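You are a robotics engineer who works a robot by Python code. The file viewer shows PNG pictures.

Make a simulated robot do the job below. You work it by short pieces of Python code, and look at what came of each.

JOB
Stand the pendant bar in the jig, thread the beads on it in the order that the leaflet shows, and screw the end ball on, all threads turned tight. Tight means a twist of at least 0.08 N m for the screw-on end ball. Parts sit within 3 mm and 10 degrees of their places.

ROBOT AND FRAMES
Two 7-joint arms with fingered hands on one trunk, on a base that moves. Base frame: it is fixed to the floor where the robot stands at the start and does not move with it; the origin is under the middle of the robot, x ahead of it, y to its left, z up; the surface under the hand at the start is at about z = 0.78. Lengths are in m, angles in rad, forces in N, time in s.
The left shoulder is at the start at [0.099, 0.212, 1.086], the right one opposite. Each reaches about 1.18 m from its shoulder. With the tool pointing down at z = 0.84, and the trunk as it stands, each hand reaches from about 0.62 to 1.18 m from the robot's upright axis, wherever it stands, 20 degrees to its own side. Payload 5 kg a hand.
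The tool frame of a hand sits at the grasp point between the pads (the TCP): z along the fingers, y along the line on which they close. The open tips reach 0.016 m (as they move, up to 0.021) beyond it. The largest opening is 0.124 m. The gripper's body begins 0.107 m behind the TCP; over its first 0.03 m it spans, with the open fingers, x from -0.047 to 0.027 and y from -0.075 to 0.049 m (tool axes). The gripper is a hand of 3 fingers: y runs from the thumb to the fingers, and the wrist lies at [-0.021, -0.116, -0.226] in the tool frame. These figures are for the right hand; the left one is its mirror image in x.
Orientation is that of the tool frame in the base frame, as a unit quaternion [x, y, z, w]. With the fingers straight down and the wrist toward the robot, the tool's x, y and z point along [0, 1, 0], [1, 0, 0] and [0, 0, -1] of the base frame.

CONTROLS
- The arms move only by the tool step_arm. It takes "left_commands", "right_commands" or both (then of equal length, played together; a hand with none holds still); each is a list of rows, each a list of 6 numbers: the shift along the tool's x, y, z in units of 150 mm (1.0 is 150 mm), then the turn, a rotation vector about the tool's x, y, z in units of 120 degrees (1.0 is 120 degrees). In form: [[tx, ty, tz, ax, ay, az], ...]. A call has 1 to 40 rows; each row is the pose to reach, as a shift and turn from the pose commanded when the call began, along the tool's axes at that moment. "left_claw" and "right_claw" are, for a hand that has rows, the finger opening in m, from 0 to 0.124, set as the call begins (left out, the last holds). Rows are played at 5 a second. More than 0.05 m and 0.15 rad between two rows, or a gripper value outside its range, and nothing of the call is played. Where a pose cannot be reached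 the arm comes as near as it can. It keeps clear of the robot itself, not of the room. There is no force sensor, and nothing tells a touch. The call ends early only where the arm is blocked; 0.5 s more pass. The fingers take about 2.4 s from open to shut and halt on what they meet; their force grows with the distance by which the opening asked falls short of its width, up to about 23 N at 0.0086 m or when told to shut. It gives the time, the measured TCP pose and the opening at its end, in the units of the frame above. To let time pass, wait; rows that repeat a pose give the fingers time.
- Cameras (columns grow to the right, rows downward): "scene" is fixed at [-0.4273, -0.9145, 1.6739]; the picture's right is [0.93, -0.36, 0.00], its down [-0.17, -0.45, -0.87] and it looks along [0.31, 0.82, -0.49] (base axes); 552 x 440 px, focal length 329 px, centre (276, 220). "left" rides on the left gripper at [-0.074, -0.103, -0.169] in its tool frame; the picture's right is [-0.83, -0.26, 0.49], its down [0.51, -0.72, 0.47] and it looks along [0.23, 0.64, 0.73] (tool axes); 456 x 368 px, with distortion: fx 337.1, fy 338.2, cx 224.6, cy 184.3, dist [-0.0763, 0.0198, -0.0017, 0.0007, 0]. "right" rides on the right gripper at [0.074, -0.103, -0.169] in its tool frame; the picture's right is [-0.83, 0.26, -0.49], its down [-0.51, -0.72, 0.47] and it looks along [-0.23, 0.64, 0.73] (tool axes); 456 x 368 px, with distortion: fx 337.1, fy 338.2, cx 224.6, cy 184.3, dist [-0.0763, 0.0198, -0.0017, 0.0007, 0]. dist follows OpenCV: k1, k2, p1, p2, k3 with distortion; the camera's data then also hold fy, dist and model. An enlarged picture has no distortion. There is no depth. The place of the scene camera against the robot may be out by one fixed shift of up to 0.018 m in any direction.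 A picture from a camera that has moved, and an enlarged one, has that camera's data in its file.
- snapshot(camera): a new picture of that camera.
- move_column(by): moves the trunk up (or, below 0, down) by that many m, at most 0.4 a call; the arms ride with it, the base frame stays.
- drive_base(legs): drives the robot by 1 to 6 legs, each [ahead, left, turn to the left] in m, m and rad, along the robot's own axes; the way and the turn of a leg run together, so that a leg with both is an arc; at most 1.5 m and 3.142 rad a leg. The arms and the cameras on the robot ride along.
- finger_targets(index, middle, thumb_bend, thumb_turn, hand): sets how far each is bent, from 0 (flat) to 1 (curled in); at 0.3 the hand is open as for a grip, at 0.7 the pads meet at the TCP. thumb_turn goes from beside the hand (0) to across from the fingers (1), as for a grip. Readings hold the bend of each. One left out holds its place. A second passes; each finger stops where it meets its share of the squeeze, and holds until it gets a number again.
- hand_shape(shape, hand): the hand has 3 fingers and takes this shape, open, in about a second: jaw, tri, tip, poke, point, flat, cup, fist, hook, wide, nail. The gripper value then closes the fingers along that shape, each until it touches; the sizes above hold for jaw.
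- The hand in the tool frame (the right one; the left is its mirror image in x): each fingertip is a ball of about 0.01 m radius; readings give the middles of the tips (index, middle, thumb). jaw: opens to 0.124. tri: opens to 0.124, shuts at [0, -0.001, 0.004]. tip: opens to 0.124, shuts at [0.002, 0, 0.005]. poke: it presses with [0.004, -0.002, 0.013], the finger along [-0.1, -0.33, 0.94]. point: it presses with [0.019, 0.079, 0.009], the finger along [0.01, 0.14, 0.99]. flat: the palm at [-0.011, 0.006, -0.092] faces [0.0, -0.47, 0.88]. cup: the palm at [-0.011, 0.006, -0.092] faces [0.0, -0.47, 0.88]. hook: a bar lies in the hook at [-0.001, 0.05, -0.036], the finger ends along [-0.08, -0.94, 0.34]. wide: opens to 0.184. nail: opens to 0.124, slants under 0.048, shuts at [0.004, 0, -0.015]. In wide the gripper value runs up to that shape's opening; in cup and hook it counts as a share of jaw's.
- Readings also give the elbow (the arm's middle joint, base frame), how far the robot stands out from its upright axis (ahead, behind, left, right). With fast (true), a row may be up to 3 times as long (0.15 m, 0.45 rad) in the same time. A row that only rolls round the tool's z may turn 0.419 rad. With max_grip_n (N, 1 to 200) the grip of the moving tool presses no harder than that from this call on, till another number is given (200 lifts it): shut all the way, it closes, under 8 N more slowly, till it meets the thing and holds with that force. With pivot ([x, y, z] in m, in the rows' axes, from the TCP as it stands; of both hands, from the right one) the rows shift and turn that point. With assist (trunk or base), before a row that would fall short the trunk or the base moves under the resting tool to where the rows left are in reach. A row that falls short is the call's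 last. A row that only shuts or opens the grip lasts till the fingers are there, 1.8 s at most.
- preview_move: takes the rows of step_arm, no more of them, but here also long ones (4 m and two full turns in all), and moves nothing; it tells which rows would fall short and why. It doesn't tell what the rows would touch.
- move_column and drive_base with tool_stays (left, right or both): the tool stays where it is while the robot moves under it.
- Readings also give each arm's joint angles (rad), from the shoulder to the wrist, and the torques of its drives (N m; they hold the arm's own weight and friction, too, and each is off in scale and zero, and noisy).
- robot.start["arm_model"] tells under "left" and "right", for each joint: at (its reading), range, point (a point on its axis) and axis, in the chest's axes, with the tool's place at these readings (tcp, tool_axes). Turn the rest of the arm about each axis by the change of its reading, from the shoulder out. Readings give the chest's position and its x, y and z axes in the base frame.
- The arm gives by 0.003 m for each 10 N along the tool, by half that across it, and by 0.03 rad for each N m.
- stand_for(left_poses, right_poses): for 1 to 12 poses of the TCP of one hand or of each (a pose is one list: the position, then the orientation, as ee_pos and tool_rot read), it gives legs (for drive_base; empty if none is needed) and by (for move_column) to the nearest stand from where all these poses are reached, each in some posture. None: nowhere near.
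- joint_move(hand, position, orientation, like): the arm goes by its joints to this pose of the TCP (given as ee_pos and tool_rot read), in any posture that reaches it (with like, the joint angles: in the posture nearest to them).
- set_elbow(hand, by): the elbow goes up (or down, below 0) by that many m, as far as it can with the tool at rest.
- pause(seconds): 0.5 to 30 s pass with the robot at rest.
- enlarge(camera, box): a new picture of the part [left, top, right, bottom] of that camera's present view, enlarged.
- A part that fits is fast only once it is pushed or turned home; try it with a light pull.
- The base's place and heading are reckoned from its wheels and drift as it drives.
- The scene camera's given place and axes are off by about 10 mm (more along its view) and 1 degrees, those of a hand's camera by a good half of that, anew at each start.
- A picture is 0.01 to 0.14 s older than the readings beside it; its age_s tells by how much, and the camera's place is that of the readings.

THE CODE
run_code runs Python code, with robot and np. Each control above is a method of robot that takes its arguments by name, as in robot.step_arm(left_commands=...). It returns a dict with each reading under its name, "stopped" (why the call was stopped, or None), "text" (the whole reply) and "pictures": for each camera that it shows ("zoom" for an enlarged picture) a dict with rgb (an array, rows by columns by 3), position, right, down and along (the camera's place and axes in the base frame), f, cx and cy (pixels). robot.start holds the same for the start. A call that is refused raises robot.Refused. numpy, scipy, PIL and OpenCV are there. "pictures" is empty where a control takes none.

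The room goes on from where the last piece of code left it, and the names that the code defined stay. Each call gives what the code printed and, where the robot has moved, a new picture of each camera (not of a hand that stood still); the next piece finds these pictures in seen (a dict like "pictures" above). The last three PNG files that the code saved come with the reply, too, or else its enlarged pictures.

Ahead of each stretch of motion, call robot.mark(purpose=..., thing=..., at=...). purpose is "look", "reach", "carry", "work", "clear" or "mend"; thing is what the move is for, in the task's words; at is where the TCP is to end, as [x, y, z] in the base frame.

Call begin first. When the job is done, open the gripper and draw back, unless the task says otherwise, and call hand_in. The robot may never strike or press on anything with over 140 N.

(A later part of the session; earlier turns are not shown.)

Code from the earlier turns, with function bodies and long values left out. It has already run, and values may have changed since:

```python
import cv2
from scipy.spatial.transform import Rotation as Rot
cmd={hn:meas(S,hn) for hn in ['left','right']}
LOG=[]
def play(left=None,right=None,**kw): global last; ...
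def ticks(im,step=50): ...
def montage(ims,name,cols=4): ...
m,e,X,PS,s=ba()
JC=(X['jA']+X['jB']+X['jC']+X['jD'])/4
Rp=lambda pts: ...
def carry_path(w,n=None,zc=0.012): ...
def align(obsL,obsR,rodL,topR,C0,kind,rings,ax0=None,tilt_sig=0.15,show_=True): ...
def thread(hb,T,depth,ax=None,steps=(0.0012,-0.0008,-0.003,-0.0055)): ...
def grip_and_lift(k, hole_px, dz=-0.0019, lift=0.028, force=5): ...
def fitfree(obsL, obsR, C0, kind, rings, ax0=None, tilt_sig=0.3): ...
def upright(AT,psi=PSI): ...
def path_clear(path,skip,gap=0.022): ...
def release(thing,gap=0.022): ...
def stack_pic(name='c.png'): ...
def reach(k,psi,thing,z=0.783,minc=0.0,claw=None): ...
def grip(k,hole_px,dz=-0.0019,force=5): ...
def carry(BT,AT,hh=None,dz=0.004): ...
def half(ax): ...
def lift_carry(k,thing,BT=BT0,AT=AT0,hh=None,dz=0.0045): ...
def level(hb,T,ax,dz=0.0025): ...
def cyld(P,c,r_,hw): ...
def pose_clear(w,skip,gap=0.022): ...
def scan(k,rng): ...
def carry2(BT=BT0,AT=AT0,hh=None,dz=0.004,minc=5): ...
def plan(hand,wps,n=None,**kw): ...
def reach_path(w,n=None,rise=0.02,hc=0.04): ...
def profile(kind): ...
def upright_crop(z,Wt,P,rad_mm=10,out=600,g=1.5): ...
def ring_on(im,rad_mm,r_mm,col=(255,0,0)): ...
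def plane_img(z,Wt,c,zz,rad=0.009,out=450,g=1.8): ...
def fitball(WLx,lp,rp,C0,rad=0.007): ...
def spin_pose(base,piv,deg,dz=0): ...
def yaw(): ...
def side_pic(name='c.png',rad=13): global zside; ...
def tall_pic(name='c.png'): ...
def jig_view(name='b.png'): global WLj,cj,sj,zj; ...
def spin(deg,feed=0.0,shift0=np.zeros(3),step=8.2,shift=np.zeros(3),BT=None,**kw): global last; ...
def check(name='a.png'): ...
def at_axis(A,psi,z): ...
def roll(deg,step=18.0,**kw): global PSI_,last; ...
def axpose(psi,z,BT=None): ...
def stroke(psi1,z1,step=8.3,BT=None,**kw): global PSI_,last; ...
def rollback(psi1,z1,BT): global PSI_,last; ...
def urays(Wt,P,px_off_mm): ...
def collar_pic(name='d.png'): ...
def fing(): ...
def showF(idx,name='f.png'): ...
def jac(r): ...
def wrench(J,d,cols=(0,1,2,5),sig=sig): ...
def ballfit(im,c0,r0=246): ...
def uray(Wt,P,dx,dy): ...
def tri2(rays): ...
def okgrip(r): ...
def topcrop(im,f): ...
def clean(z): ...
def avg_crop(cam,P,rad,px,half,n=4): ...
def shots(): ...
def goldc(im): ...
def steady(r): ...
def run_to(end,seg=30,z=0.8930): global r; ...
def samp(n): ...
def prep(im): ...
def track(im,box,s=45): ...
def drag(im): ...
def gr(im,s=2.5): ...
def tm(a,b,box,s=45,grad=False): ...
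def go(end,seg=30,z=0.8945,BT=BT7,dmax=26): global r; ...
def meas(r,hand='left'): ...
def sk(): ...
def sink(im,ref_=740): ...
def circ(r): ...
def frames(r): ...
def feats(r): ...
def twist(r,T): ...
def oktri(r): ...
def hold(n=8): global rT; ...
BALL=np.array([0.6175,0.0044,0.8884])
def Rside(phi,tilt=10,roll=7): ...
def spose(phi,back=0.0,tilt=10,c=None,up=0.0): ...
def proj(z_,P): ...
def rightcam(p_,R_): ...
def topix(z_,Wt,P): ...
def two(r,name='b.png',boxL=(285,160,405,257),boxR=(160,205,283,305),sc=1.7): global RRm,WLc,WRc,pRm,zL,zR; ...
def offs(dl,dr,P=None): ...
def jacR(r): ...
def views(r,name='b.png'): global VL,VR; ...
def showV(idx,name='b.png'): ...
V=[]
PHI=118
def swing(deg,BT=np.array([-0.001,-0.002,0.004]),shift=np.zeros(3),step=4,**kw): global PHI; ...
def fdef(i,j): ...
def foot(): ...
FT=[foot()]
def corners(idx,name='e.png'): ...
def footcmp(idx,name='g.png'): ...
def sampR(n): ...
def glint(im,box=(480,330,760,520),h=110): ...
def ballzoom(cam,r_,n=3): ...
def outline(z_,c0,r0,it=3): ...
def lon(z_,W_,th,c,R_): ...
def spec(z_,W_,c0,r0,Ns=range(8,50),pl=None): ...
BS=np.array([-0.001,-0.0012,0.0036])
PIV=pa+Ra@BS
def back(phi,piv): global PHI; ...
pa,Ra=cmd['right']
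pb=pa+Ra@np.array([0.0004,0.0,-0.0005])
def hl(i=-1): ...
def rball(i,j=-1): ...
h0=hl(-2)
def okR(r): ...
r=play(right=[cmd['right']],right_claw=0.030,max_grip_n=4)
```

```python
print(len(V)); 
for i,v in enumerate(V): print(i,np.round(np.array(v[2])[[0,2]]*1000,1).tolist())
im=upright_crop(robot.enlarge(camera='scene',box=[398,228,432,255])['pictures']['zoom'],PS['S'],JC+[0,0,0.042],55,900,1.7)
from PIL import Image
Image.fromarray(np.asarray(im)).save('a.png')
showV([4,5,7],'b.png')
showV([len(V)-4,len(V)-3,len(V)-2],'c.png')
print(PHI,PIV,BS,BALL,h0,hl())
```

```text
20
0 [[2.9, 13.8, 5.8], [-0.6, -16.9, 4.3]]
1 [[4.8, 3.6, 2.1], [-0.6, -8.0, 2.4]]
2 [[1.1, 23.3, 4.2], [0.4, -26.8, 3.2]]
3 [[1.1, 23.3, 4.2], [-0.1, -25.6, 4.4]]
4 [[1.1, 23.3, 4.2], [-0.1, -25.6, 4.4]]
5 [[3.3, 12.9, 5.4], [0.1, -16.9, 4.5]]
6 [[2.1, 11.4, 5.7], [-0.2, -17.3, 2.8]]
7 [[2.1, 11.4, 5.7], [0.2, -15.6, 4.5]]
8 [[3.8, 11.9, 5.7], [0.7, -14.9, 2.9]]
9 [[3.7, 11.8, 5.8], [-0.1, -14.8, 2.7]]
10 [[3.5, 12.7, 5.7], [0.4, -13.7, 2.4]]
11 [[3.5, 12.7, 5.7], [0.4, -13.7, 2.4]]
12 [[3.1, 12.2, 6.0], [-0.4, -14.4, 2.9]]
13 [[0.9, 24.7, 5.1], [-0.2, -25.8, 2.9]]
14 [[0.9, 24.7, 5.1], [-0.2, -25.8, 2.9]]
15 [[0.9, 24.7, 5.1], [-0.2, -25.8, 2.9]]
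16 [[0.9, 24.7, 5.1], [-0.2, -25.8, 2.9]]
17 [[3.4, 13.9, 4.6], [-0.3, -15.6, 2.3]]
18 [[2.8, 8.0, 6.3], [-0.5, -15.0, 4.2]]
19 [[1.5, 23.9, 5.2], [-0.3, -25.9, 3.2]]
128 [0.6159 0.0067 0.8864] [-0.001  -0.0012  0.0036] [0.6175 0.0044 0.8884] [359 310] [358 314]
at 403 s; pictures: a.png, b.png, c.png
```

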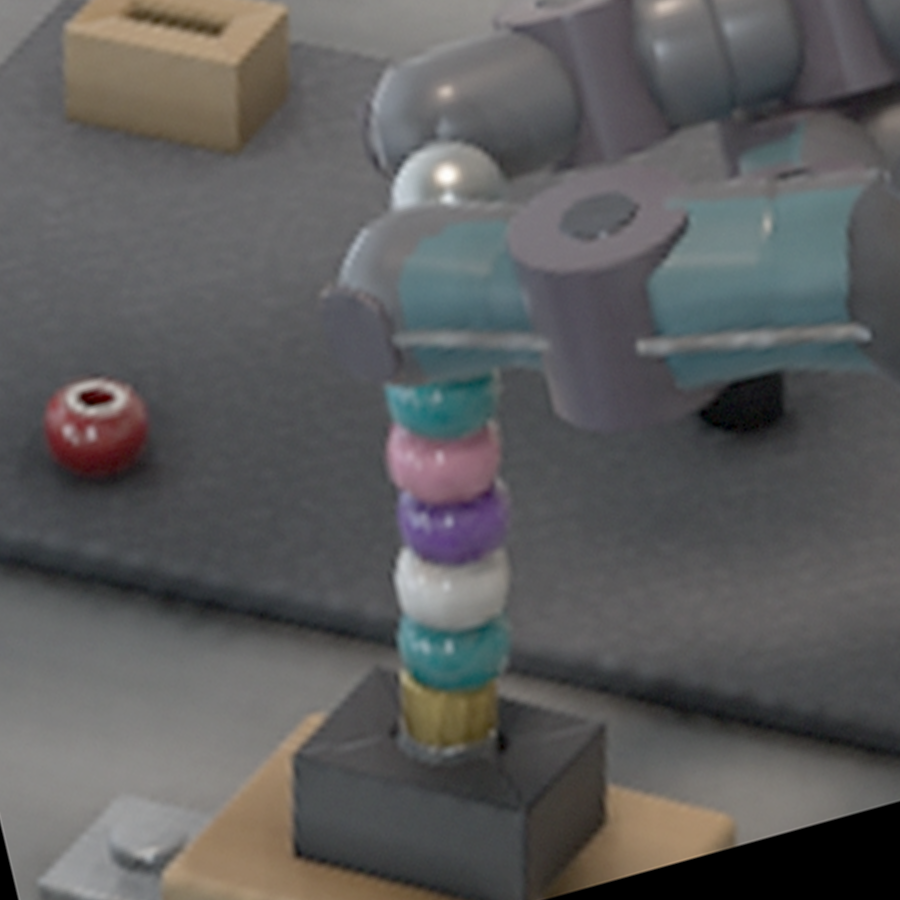

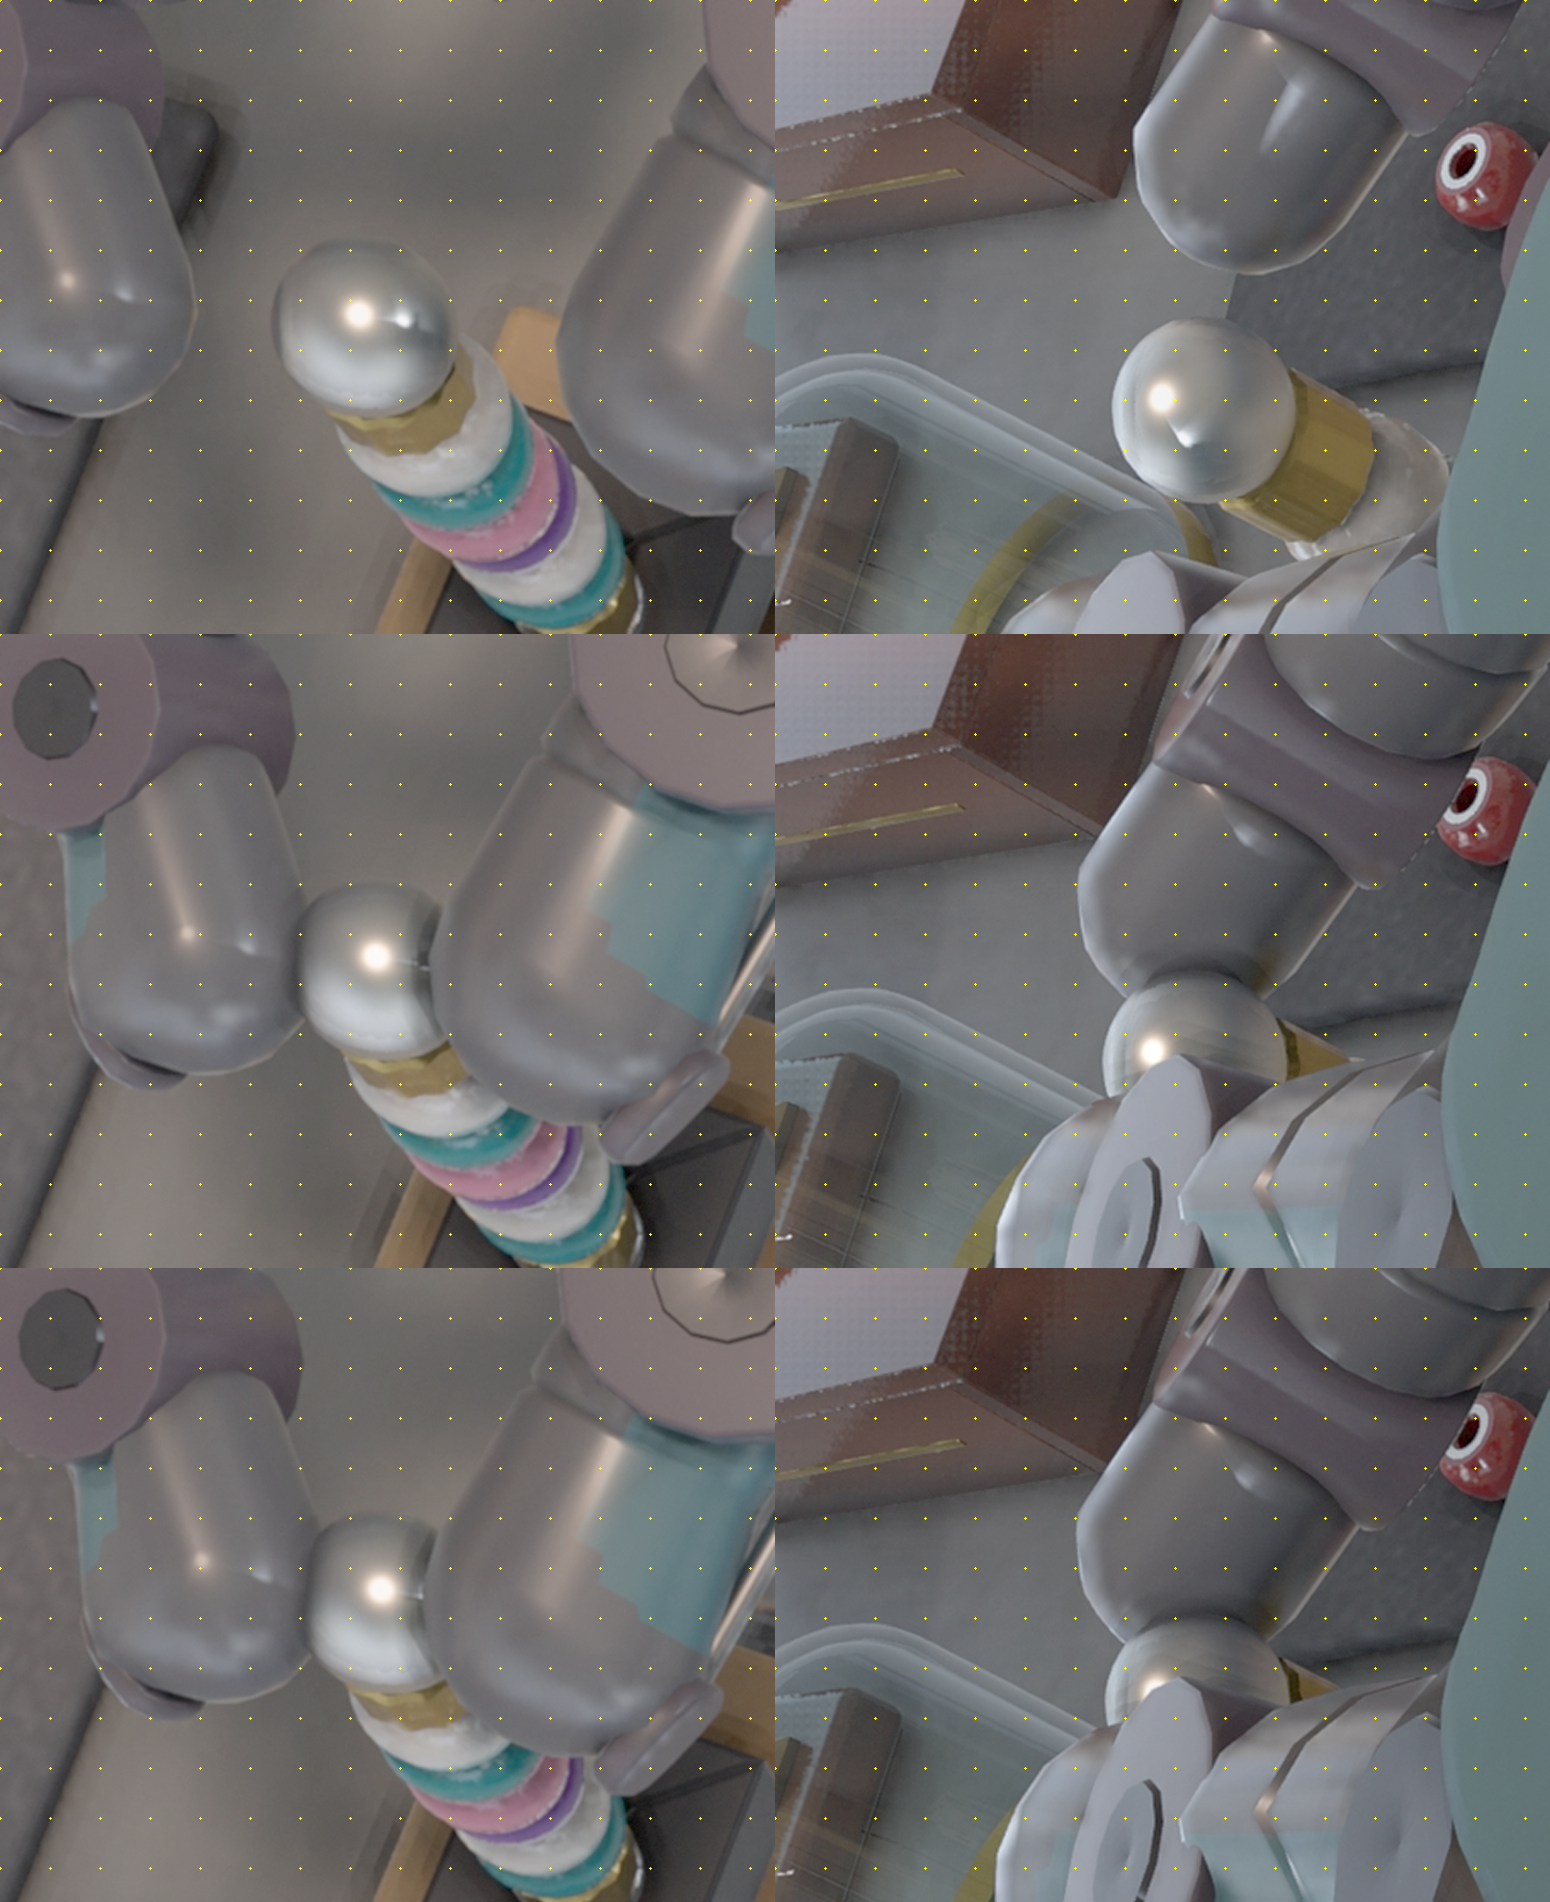

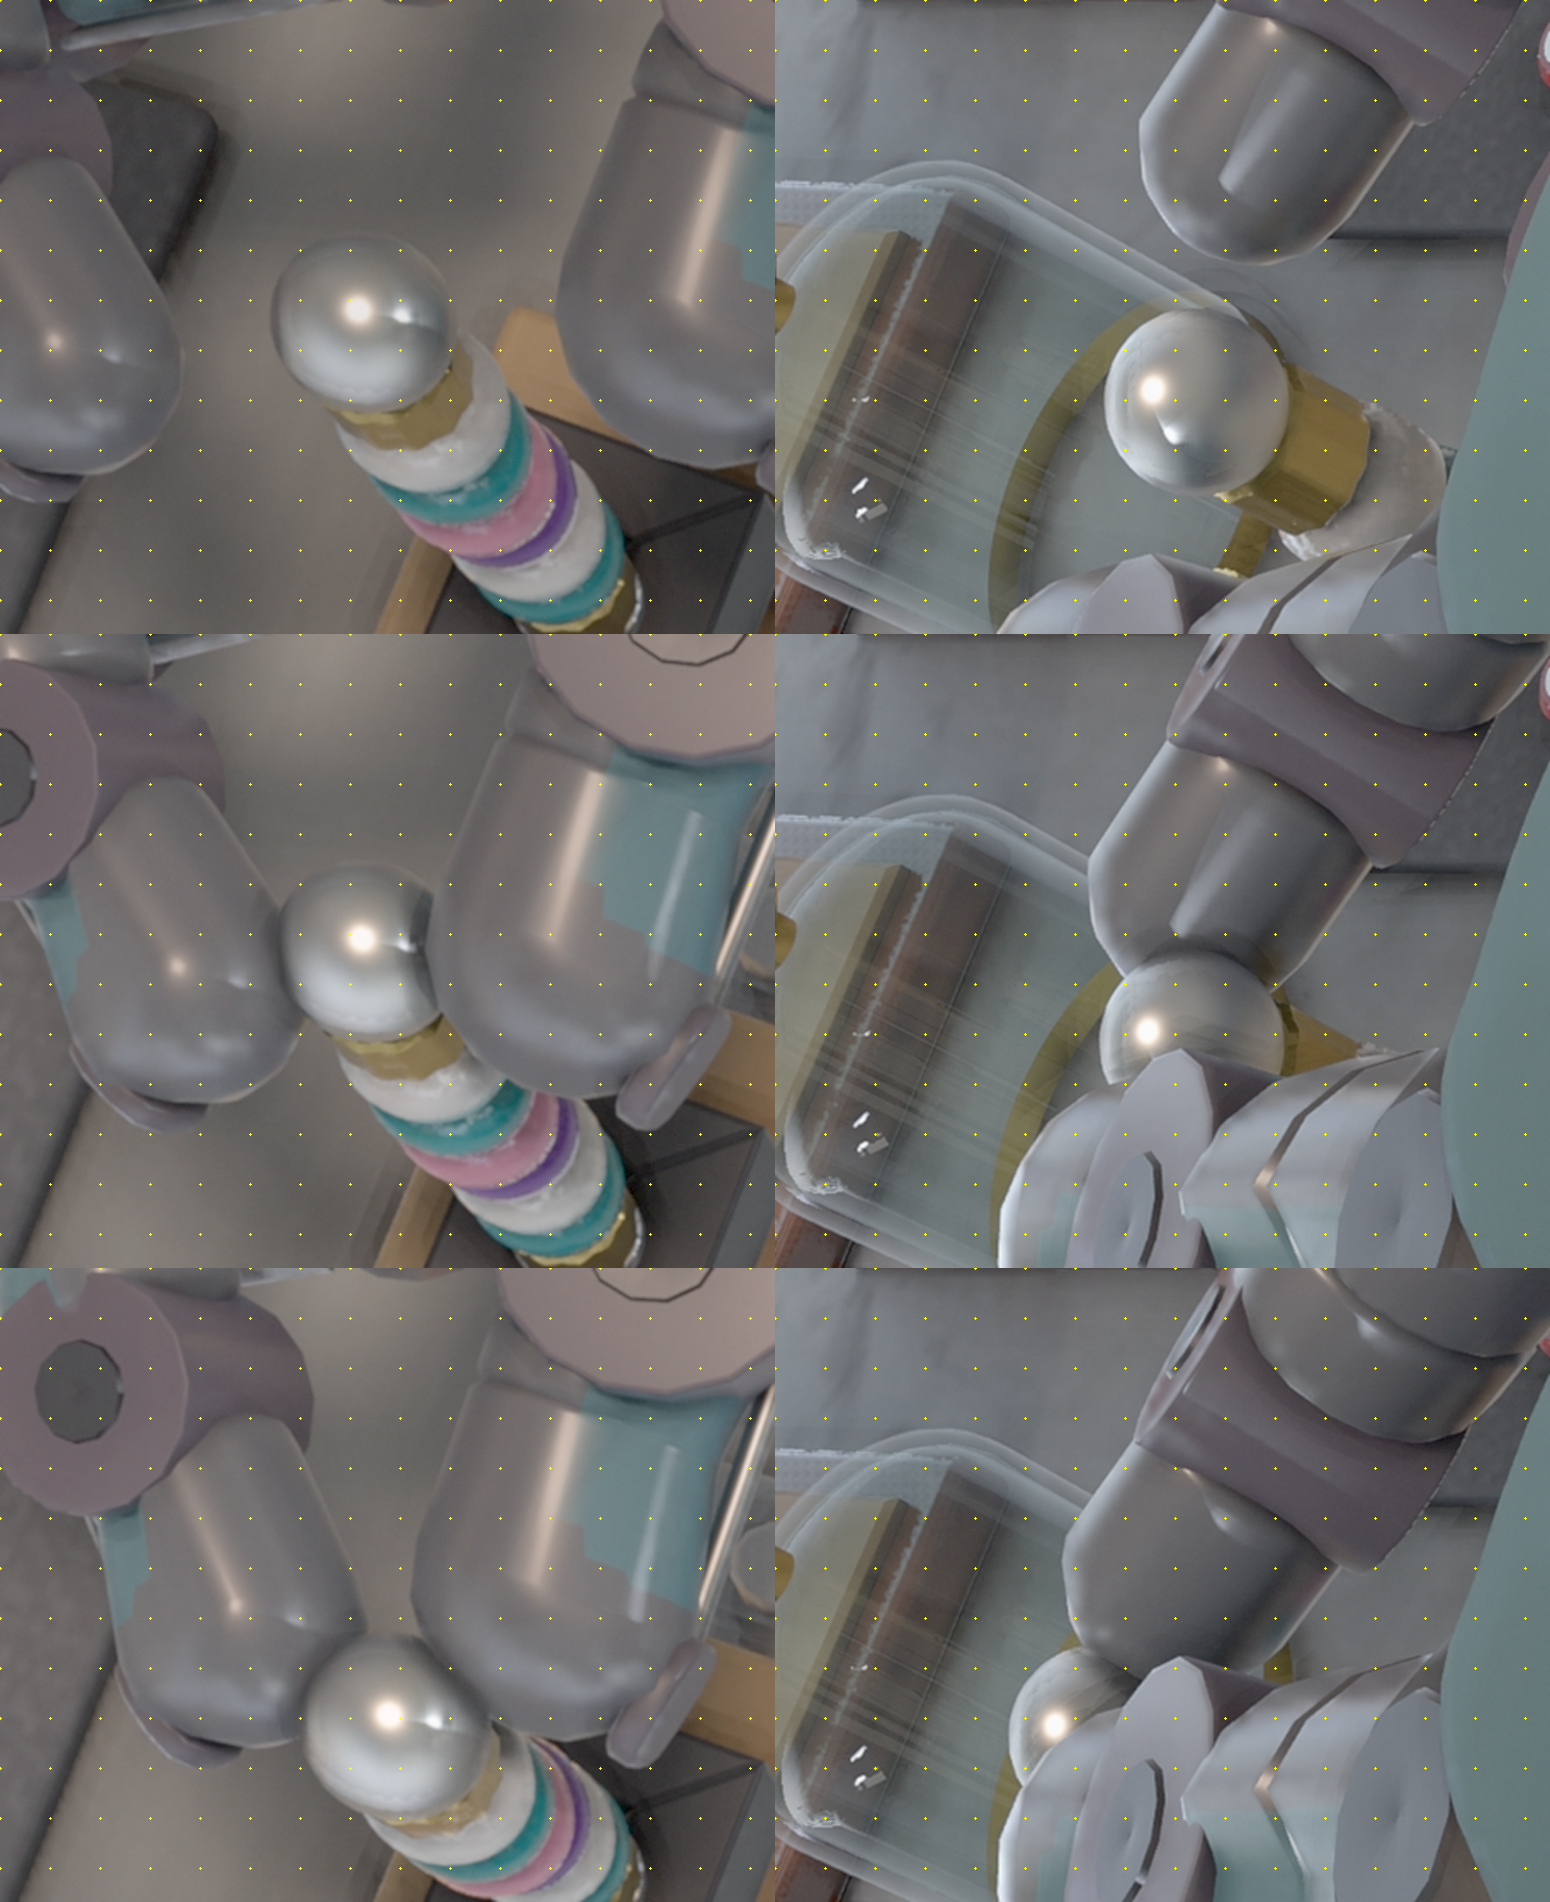

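```python
from scipy import ndimage as ndi, optimize as opt
def outline(img,c0,r0,angs,w=9):
    g_=img.astype(np.float32)
    out=[]
    rr=np.arange(-w,w+0.01,0.25)
    for a in np.radians(angs):
        xs=c0[0]+(r0+rr)*np.cos(a); ys=c0[1]+(r0+rr)*np.sin(a)
        pr=np.stack([ndi.map_coordinates(g_[...,k],[ys,xs],order=3,prefilter=False) for k in range(3)],1)
        d=np.linalg.norm(ndi.gaussian_filter1d(pr,4,axis=0,order=1),axis=1)
        j=np.argmax(d[4:-4])+4
        y0,y1,y2=d[j-1:j+2]; o=(y0-y2)/(2*(y0-2*y1+y2)+1e-9)
        out.append((r0+rr[j]+o*0.25,d[j]))
    return np.array(out)
ims=[]
for i in (4,13,16,19):
    a_=V[i][0][215:435,255:475].astype(np.float32)
    g_=a_.mean(2); hp=ndi.gaussian_filter(g_,1.2)-ndi.gaussian_filter(g_,6)
    im_=np.clip(128+hp*25,0,255).astype(np.uint8)
    ims.append(cv2.resize(np.dstack([im_]*3),None,fx=3,fy=3,interpolation=cv2.INTER_CUBIC))
montage(ims,'a.png',2)
ims=[]
for i in (4,13,16,19):
    a_=V[i][1][295:515,315:535].astype(np.float32)
    g_=a_.mean(2); hp=ndi.gaussian_filter(g_,1.2)-ndi.gaussian_filter(g_,6)
    im_=np.clip(128+hp*25,0,255).astype(np.uint8)
    ims.append(cv2.resize(np.dstack([im_]*3),None,fx=3,fy=3,interpolation=cv2.INTER_CUBIC))
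montage(ims,'b.png',2)
```

```text
at 403 s; pictures: a.png, b.png
```

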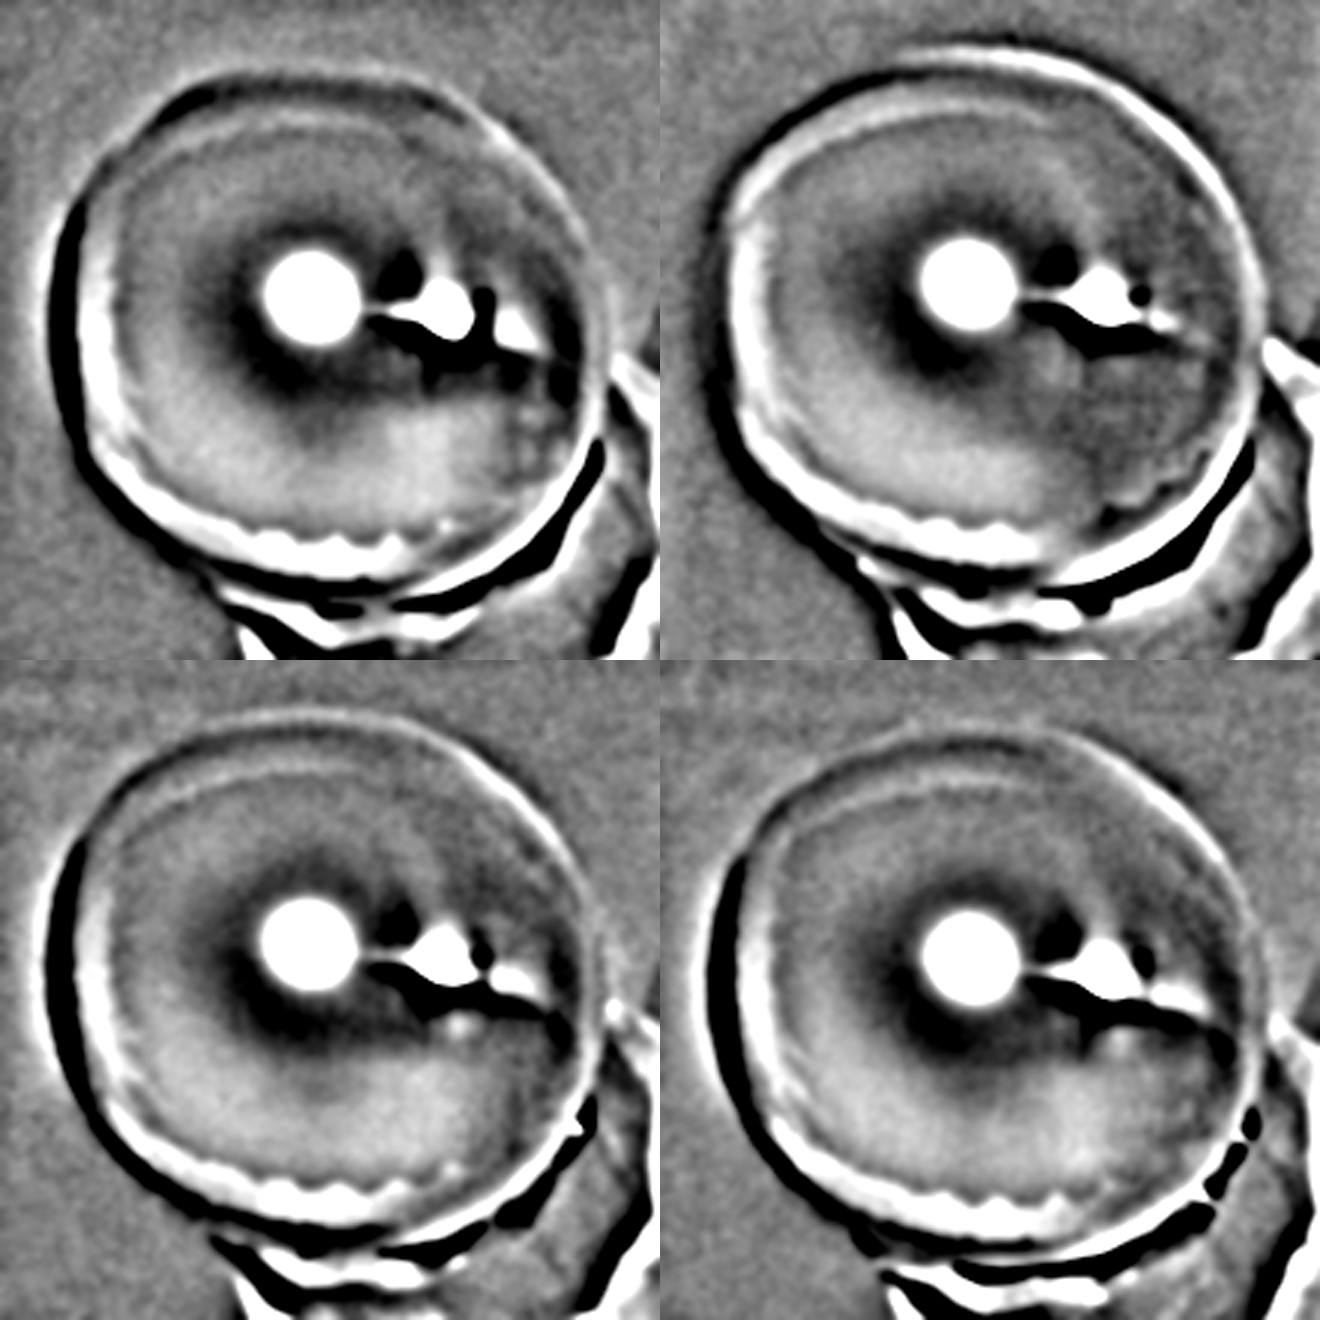

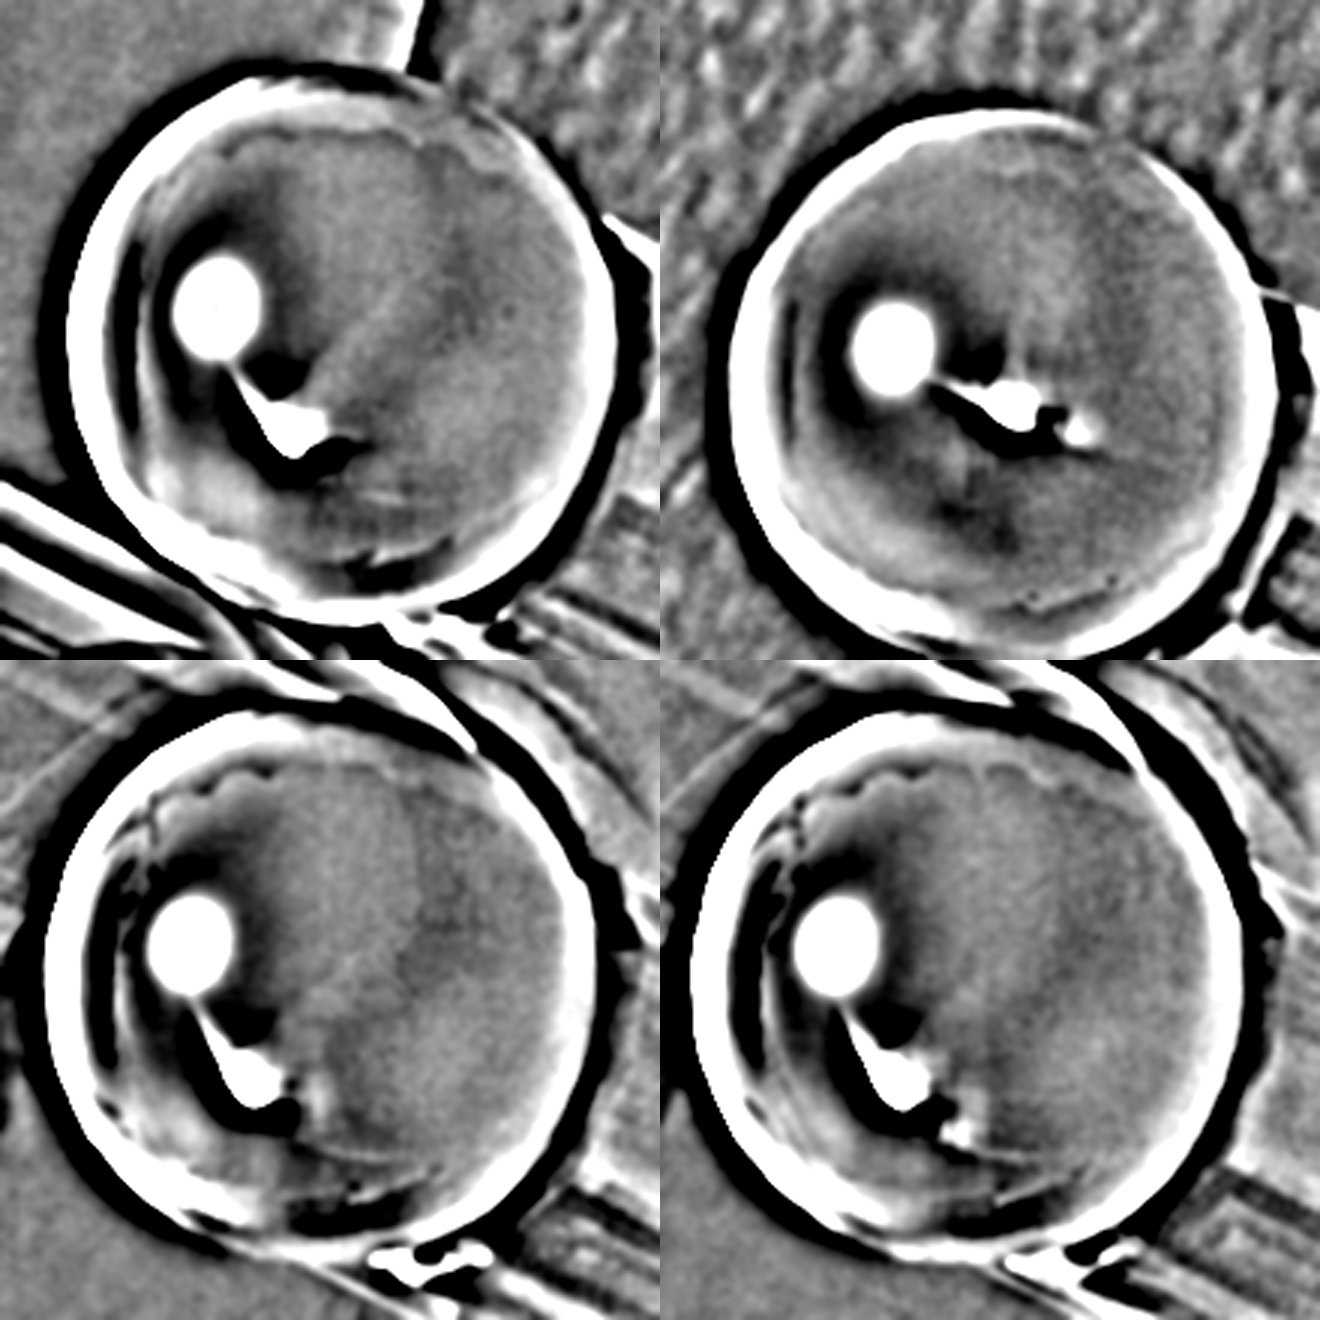

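```python
def phi_of(r_):
    R_=Rot.from_quat(r_['right_tool_rot']).as_matrix(); return np.degrees(np.arctan2(R_[1,2],R_[0,2]))
for r_ in LOG[-26:]:
    print(r_['clock'],round(phi_of(r_),1),r_['right_finger_gap'],np.round(np.array(r_['right_fingertips'])[[0,2]]*1000,1).tolist())
def hlsub(img):
    g_=ndi.gaussian_filter(img.astype(np.float32).mean(2),2)[220:480,260:480]
    j,k=np.unravel_index(np.argmax(g_),g_.shape)
    w_=g_[j-14:j+15,k-14:k+15]; w_=np.clip(w_-(w_.max()-25),0,None)
    yy,xx=np.mgrid[-14:15,-14:15]
    return np.array([k+260+(w_*xx).sum()/w_.sum(),j+220+(w_*yy).sum()/w_.sum()])
def rim(img,gain=22):
    c_=hlsub(img); g_=img.astype(np.float32).mean(2); hp=ndi.gaussian_filter(g_,1.0)-ndi.gaussian_filter(g_,4)
    yy,xx=np.mgrid[45:115:0.2,-75:85:0.2]
    s_=ndi.map_coordinates(hp,[c_[1]+yy,c_[0]+xx],order=3)
    return np.dstack([np.clip(128+s_*gain,0,255).astype(np.uint8)]*3)
ims=[]
for i in (4,5,7,8,9,10,11,12,13,16,17,19):
    im_=rim(V[i][0]).copy(); cv2.putText(im_,str(i),(5,30),0,1,(255,0,0),2)
    for x_ in range(0,800,100): cv2.line(im_,(x_,0),(x_,25),(255,255,0),1)
    ims.append(im_)
montage(ims,'a.png',2)
```

```text
350.0 82.2 0.1237 [[9.1, 70.8, 4.3], [-0.4, -71.3, 2.4]]
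351.3 82.2 0.1237 [[9.1, 70.8, 4.3], [-0.4, -71.3, 2.4]]
351.9 82.2 0.1237 [[9.1, 70.8, 4.3], [-0.4, -71.3, 2.4]]
364.4 82.2 0.1237 [[9.1, 70.8, 4.3], [-0.4, -71.3, 2.4]]
368.1 117.8 0.0331 [[1.3, 24.7, 4.9], [-0.7, -27.3, 3.0]]
369.6 117.9 0.0327 [[1.3, 24.7, 4.9], [-0.7, -27.3, 3.0]]
370.3 117.9 0.0327 [[1.3, 24.7, 4.9], [-0.7, -27.3, 3.0]]
372.0 117.9 0.0074 [[2.9, 13.8, 5.8], [-0.6, -16.9, 4.3]]
372.9 117.8 0.0039 [[4.8, 3.6, 2.1], [-0.6, -8.0, 2.4]]
373.9 117.9 0.028 [[1.1, 23.3, 4.2], [0.4, -26.8, 3.2]]
374.5 117.9 0.028 [[1.1, 23.3, 4.2], [-0.1, -25.6, 4.4]]
375.0 117.9 0.028 [[1.1, 23.3, 4.2], [-0.1, -25.6, 4.4]]
376.5 117.9 0.0065 [[3.3, 12.9, 5.4], [0.1, -16.9, 4.5]]
377.2 117.9 0.007 [[2.1, 11.4, 5.7], [-0.2, -17.3, 2.8]]
377.8 117.9 0.006 [[2.1, 11.4, 5.7], [0.2, -15.6, 4.5]]
379.1 108.0 0.006 [[3.8, 11.9, 5.7], [0.7, -14.9, 2.9]]
380.3 98.1 0.0042 [[3.7, 11.8, 5.8], [-0.1, -14.8, 2.7]]
381.4 86.2 0.0044 [[3.5, 12.7, 5.7], [0.4, -13.7, 2.4]]
382.7 72.2 0.0054 [[3.5, 12.7, 5.7], [0.4, -13.7, 2.4]]
390.5 72.1 0.0317 [[0.9, 24.7, 5.1], [-0.2, -25.8, 2.9]]
398.8 127.9 0.0314 [[0.9, 24.7, 5.1], [-0.2, -25.8, 2.9]]
399.4 128.0 0.0314 [[0.9, 24.7, 5.1], [-0.2, -25.8, 2.9]]
399.9 127.9 0.0314 [[0.9, 24.7, 5.1], [-0.2, -25.8, 2.9]]
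401.4 127.9 0.0124 [[3.4, 13.9, 4.6], [-0.3, -15.6, 2.3]]
402.2 127.9 0.0004 [[2.8, 8.0, 6.3], [-0.5, -15.0, 4.2]]
403.3 127.9 0.0295 [[1.5, 23.9, 5.2], [-0.3, -25.9, 3.2]]
at 403 s; pictures: none, as the robot has not moved
```

```python
import os
print(os.getcwd())
big=np.vstack([np.hstack(ims[k:k+2]) for k in range(0,12,2)])
Image.fromarray(big).save('rim.png')
```

```text
/workdir/runs/start0
at 403 s; pictures: none, as the robot has not moved
```

View /workdir/runs/start0/rim.png

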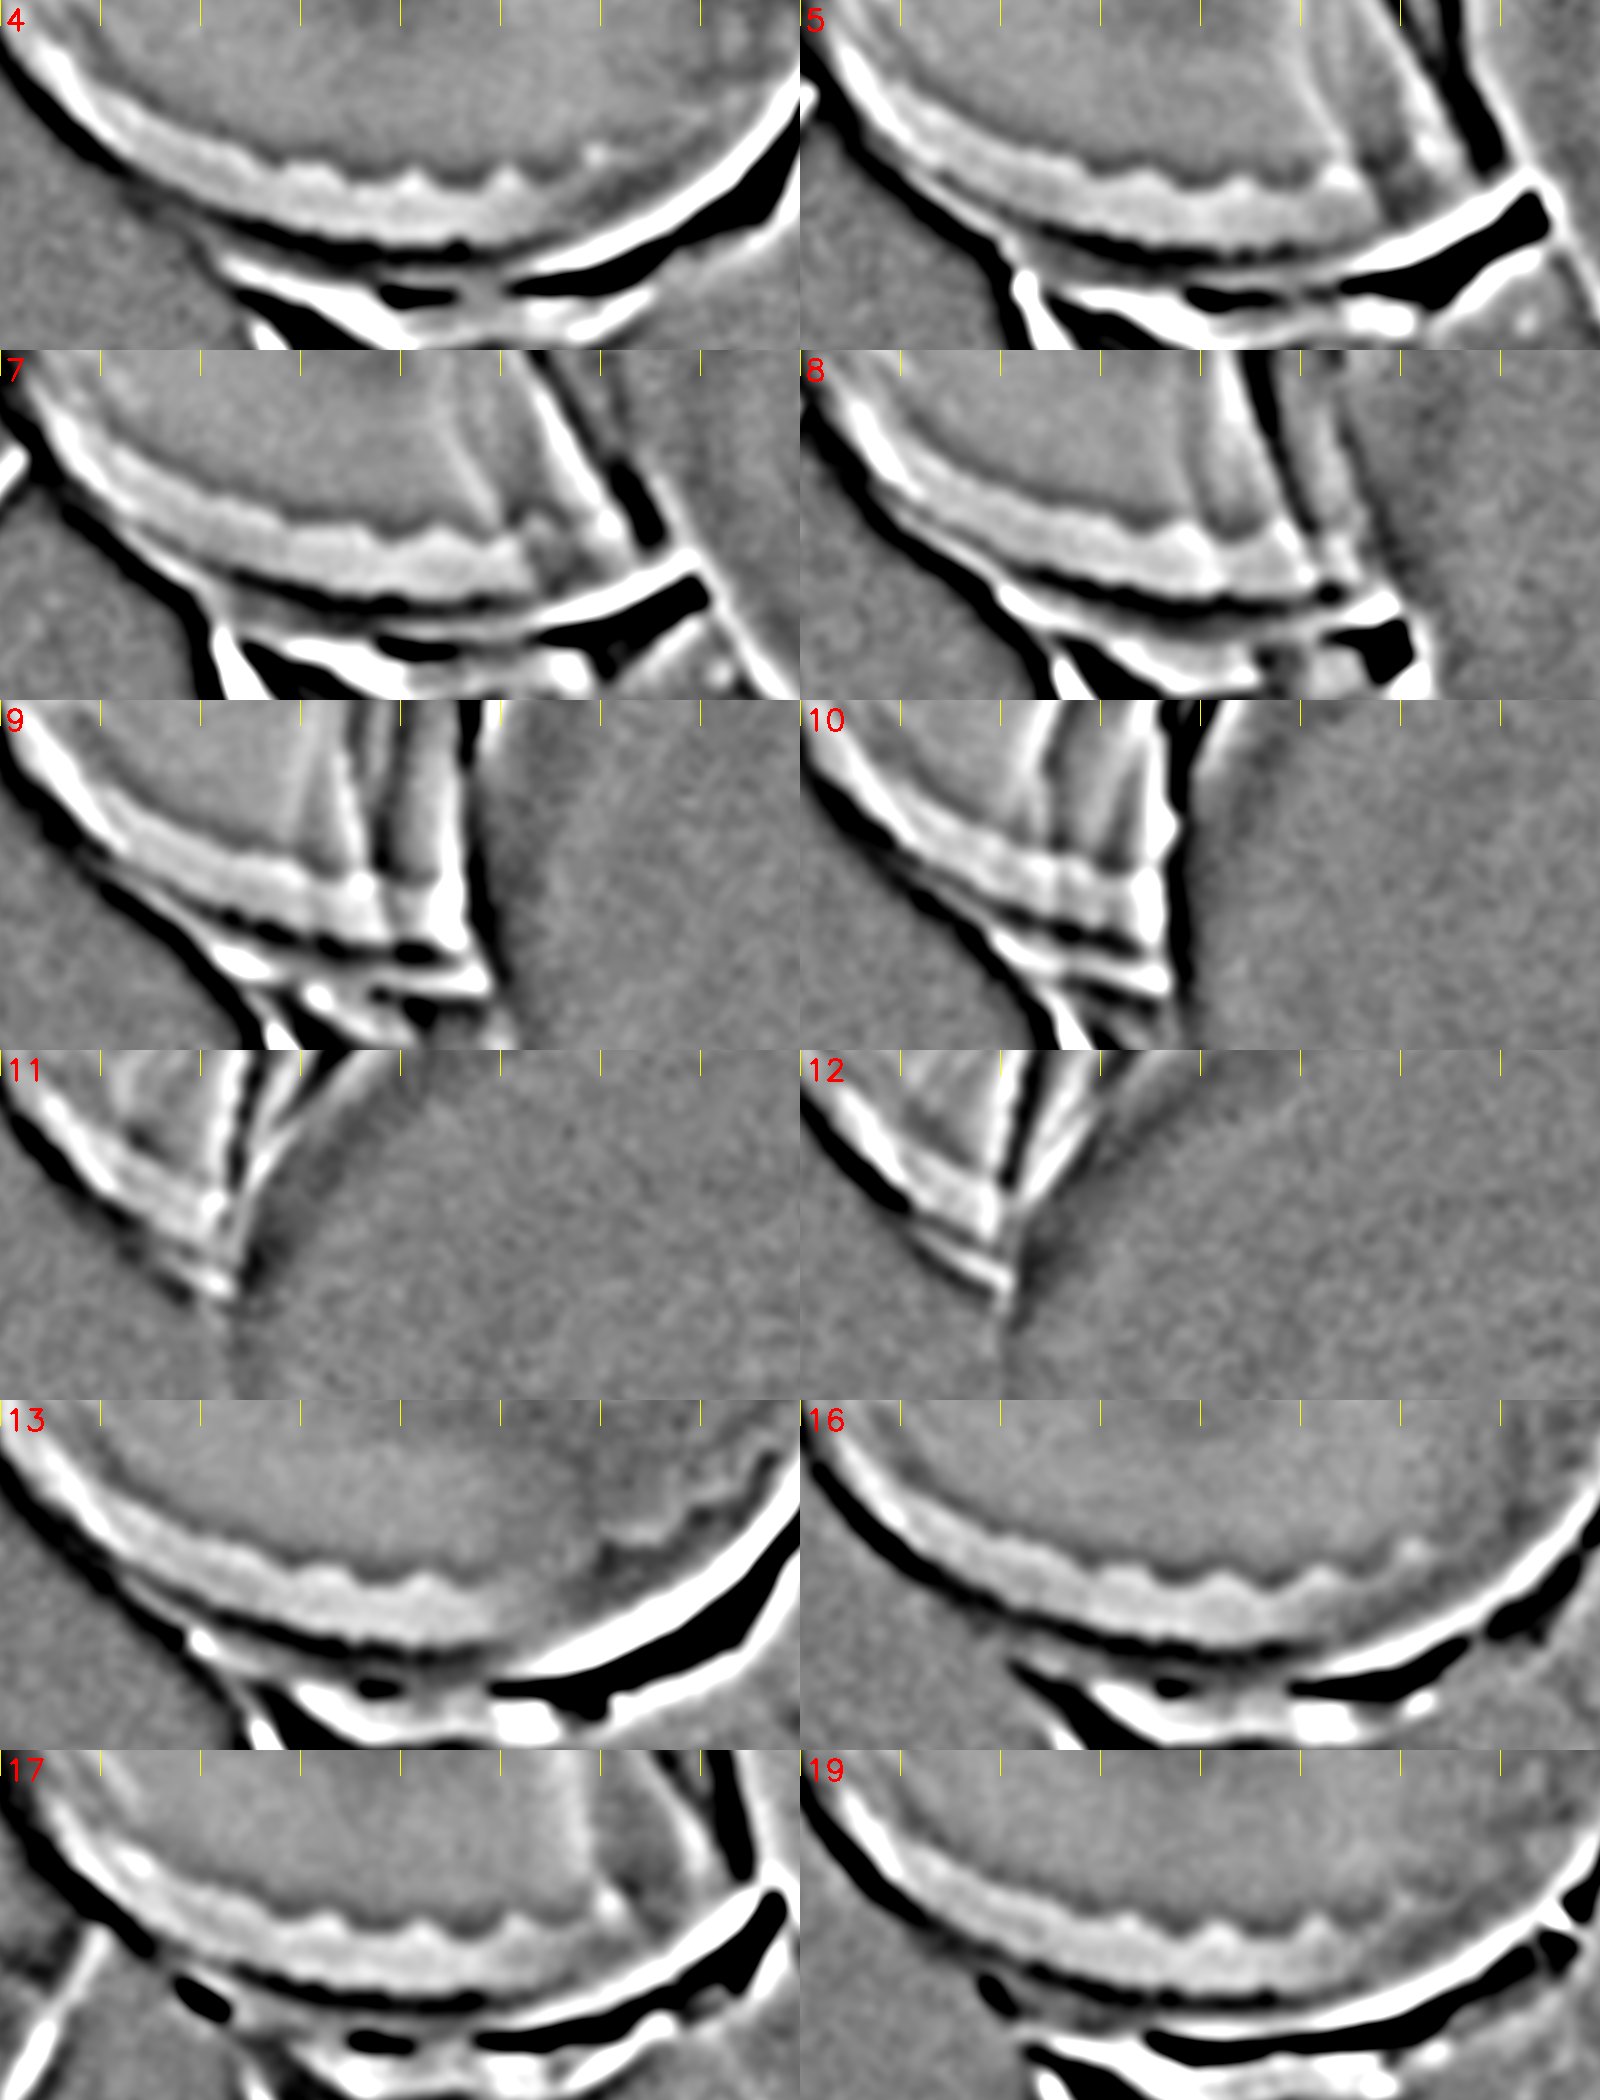

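```python
montage([ticks(V[i][0].copy()) for i in (7,8,9,10,11,13)],'c.png',2)
montage([ticks(V[i][1].copy()) for i in (7,8,9,10,11,13)],'d.png',2)
for i in (4,5,6,7,8,9,10,11,12,13,16,17,18,19): print(i,np.round(hlsub(V[i][0]),1))
```

```text
4 [359. 314.]
5 [376.  322.2]
6 [384.9 319.4]
7 [380.8 321.3]
8 [357.8 324.6]
9 [348.7 316.1]
10 [352.4 315.9]
11 [352.7 304.6]
12 [357.1 312. ]
13 [357.6 309.4]
16 [357.9 309.5]
17 [361.5 304.4]
18 [389.  446.8]
19 [358.6 314.3]
at 403 s; pictures: c.png, d.png
```

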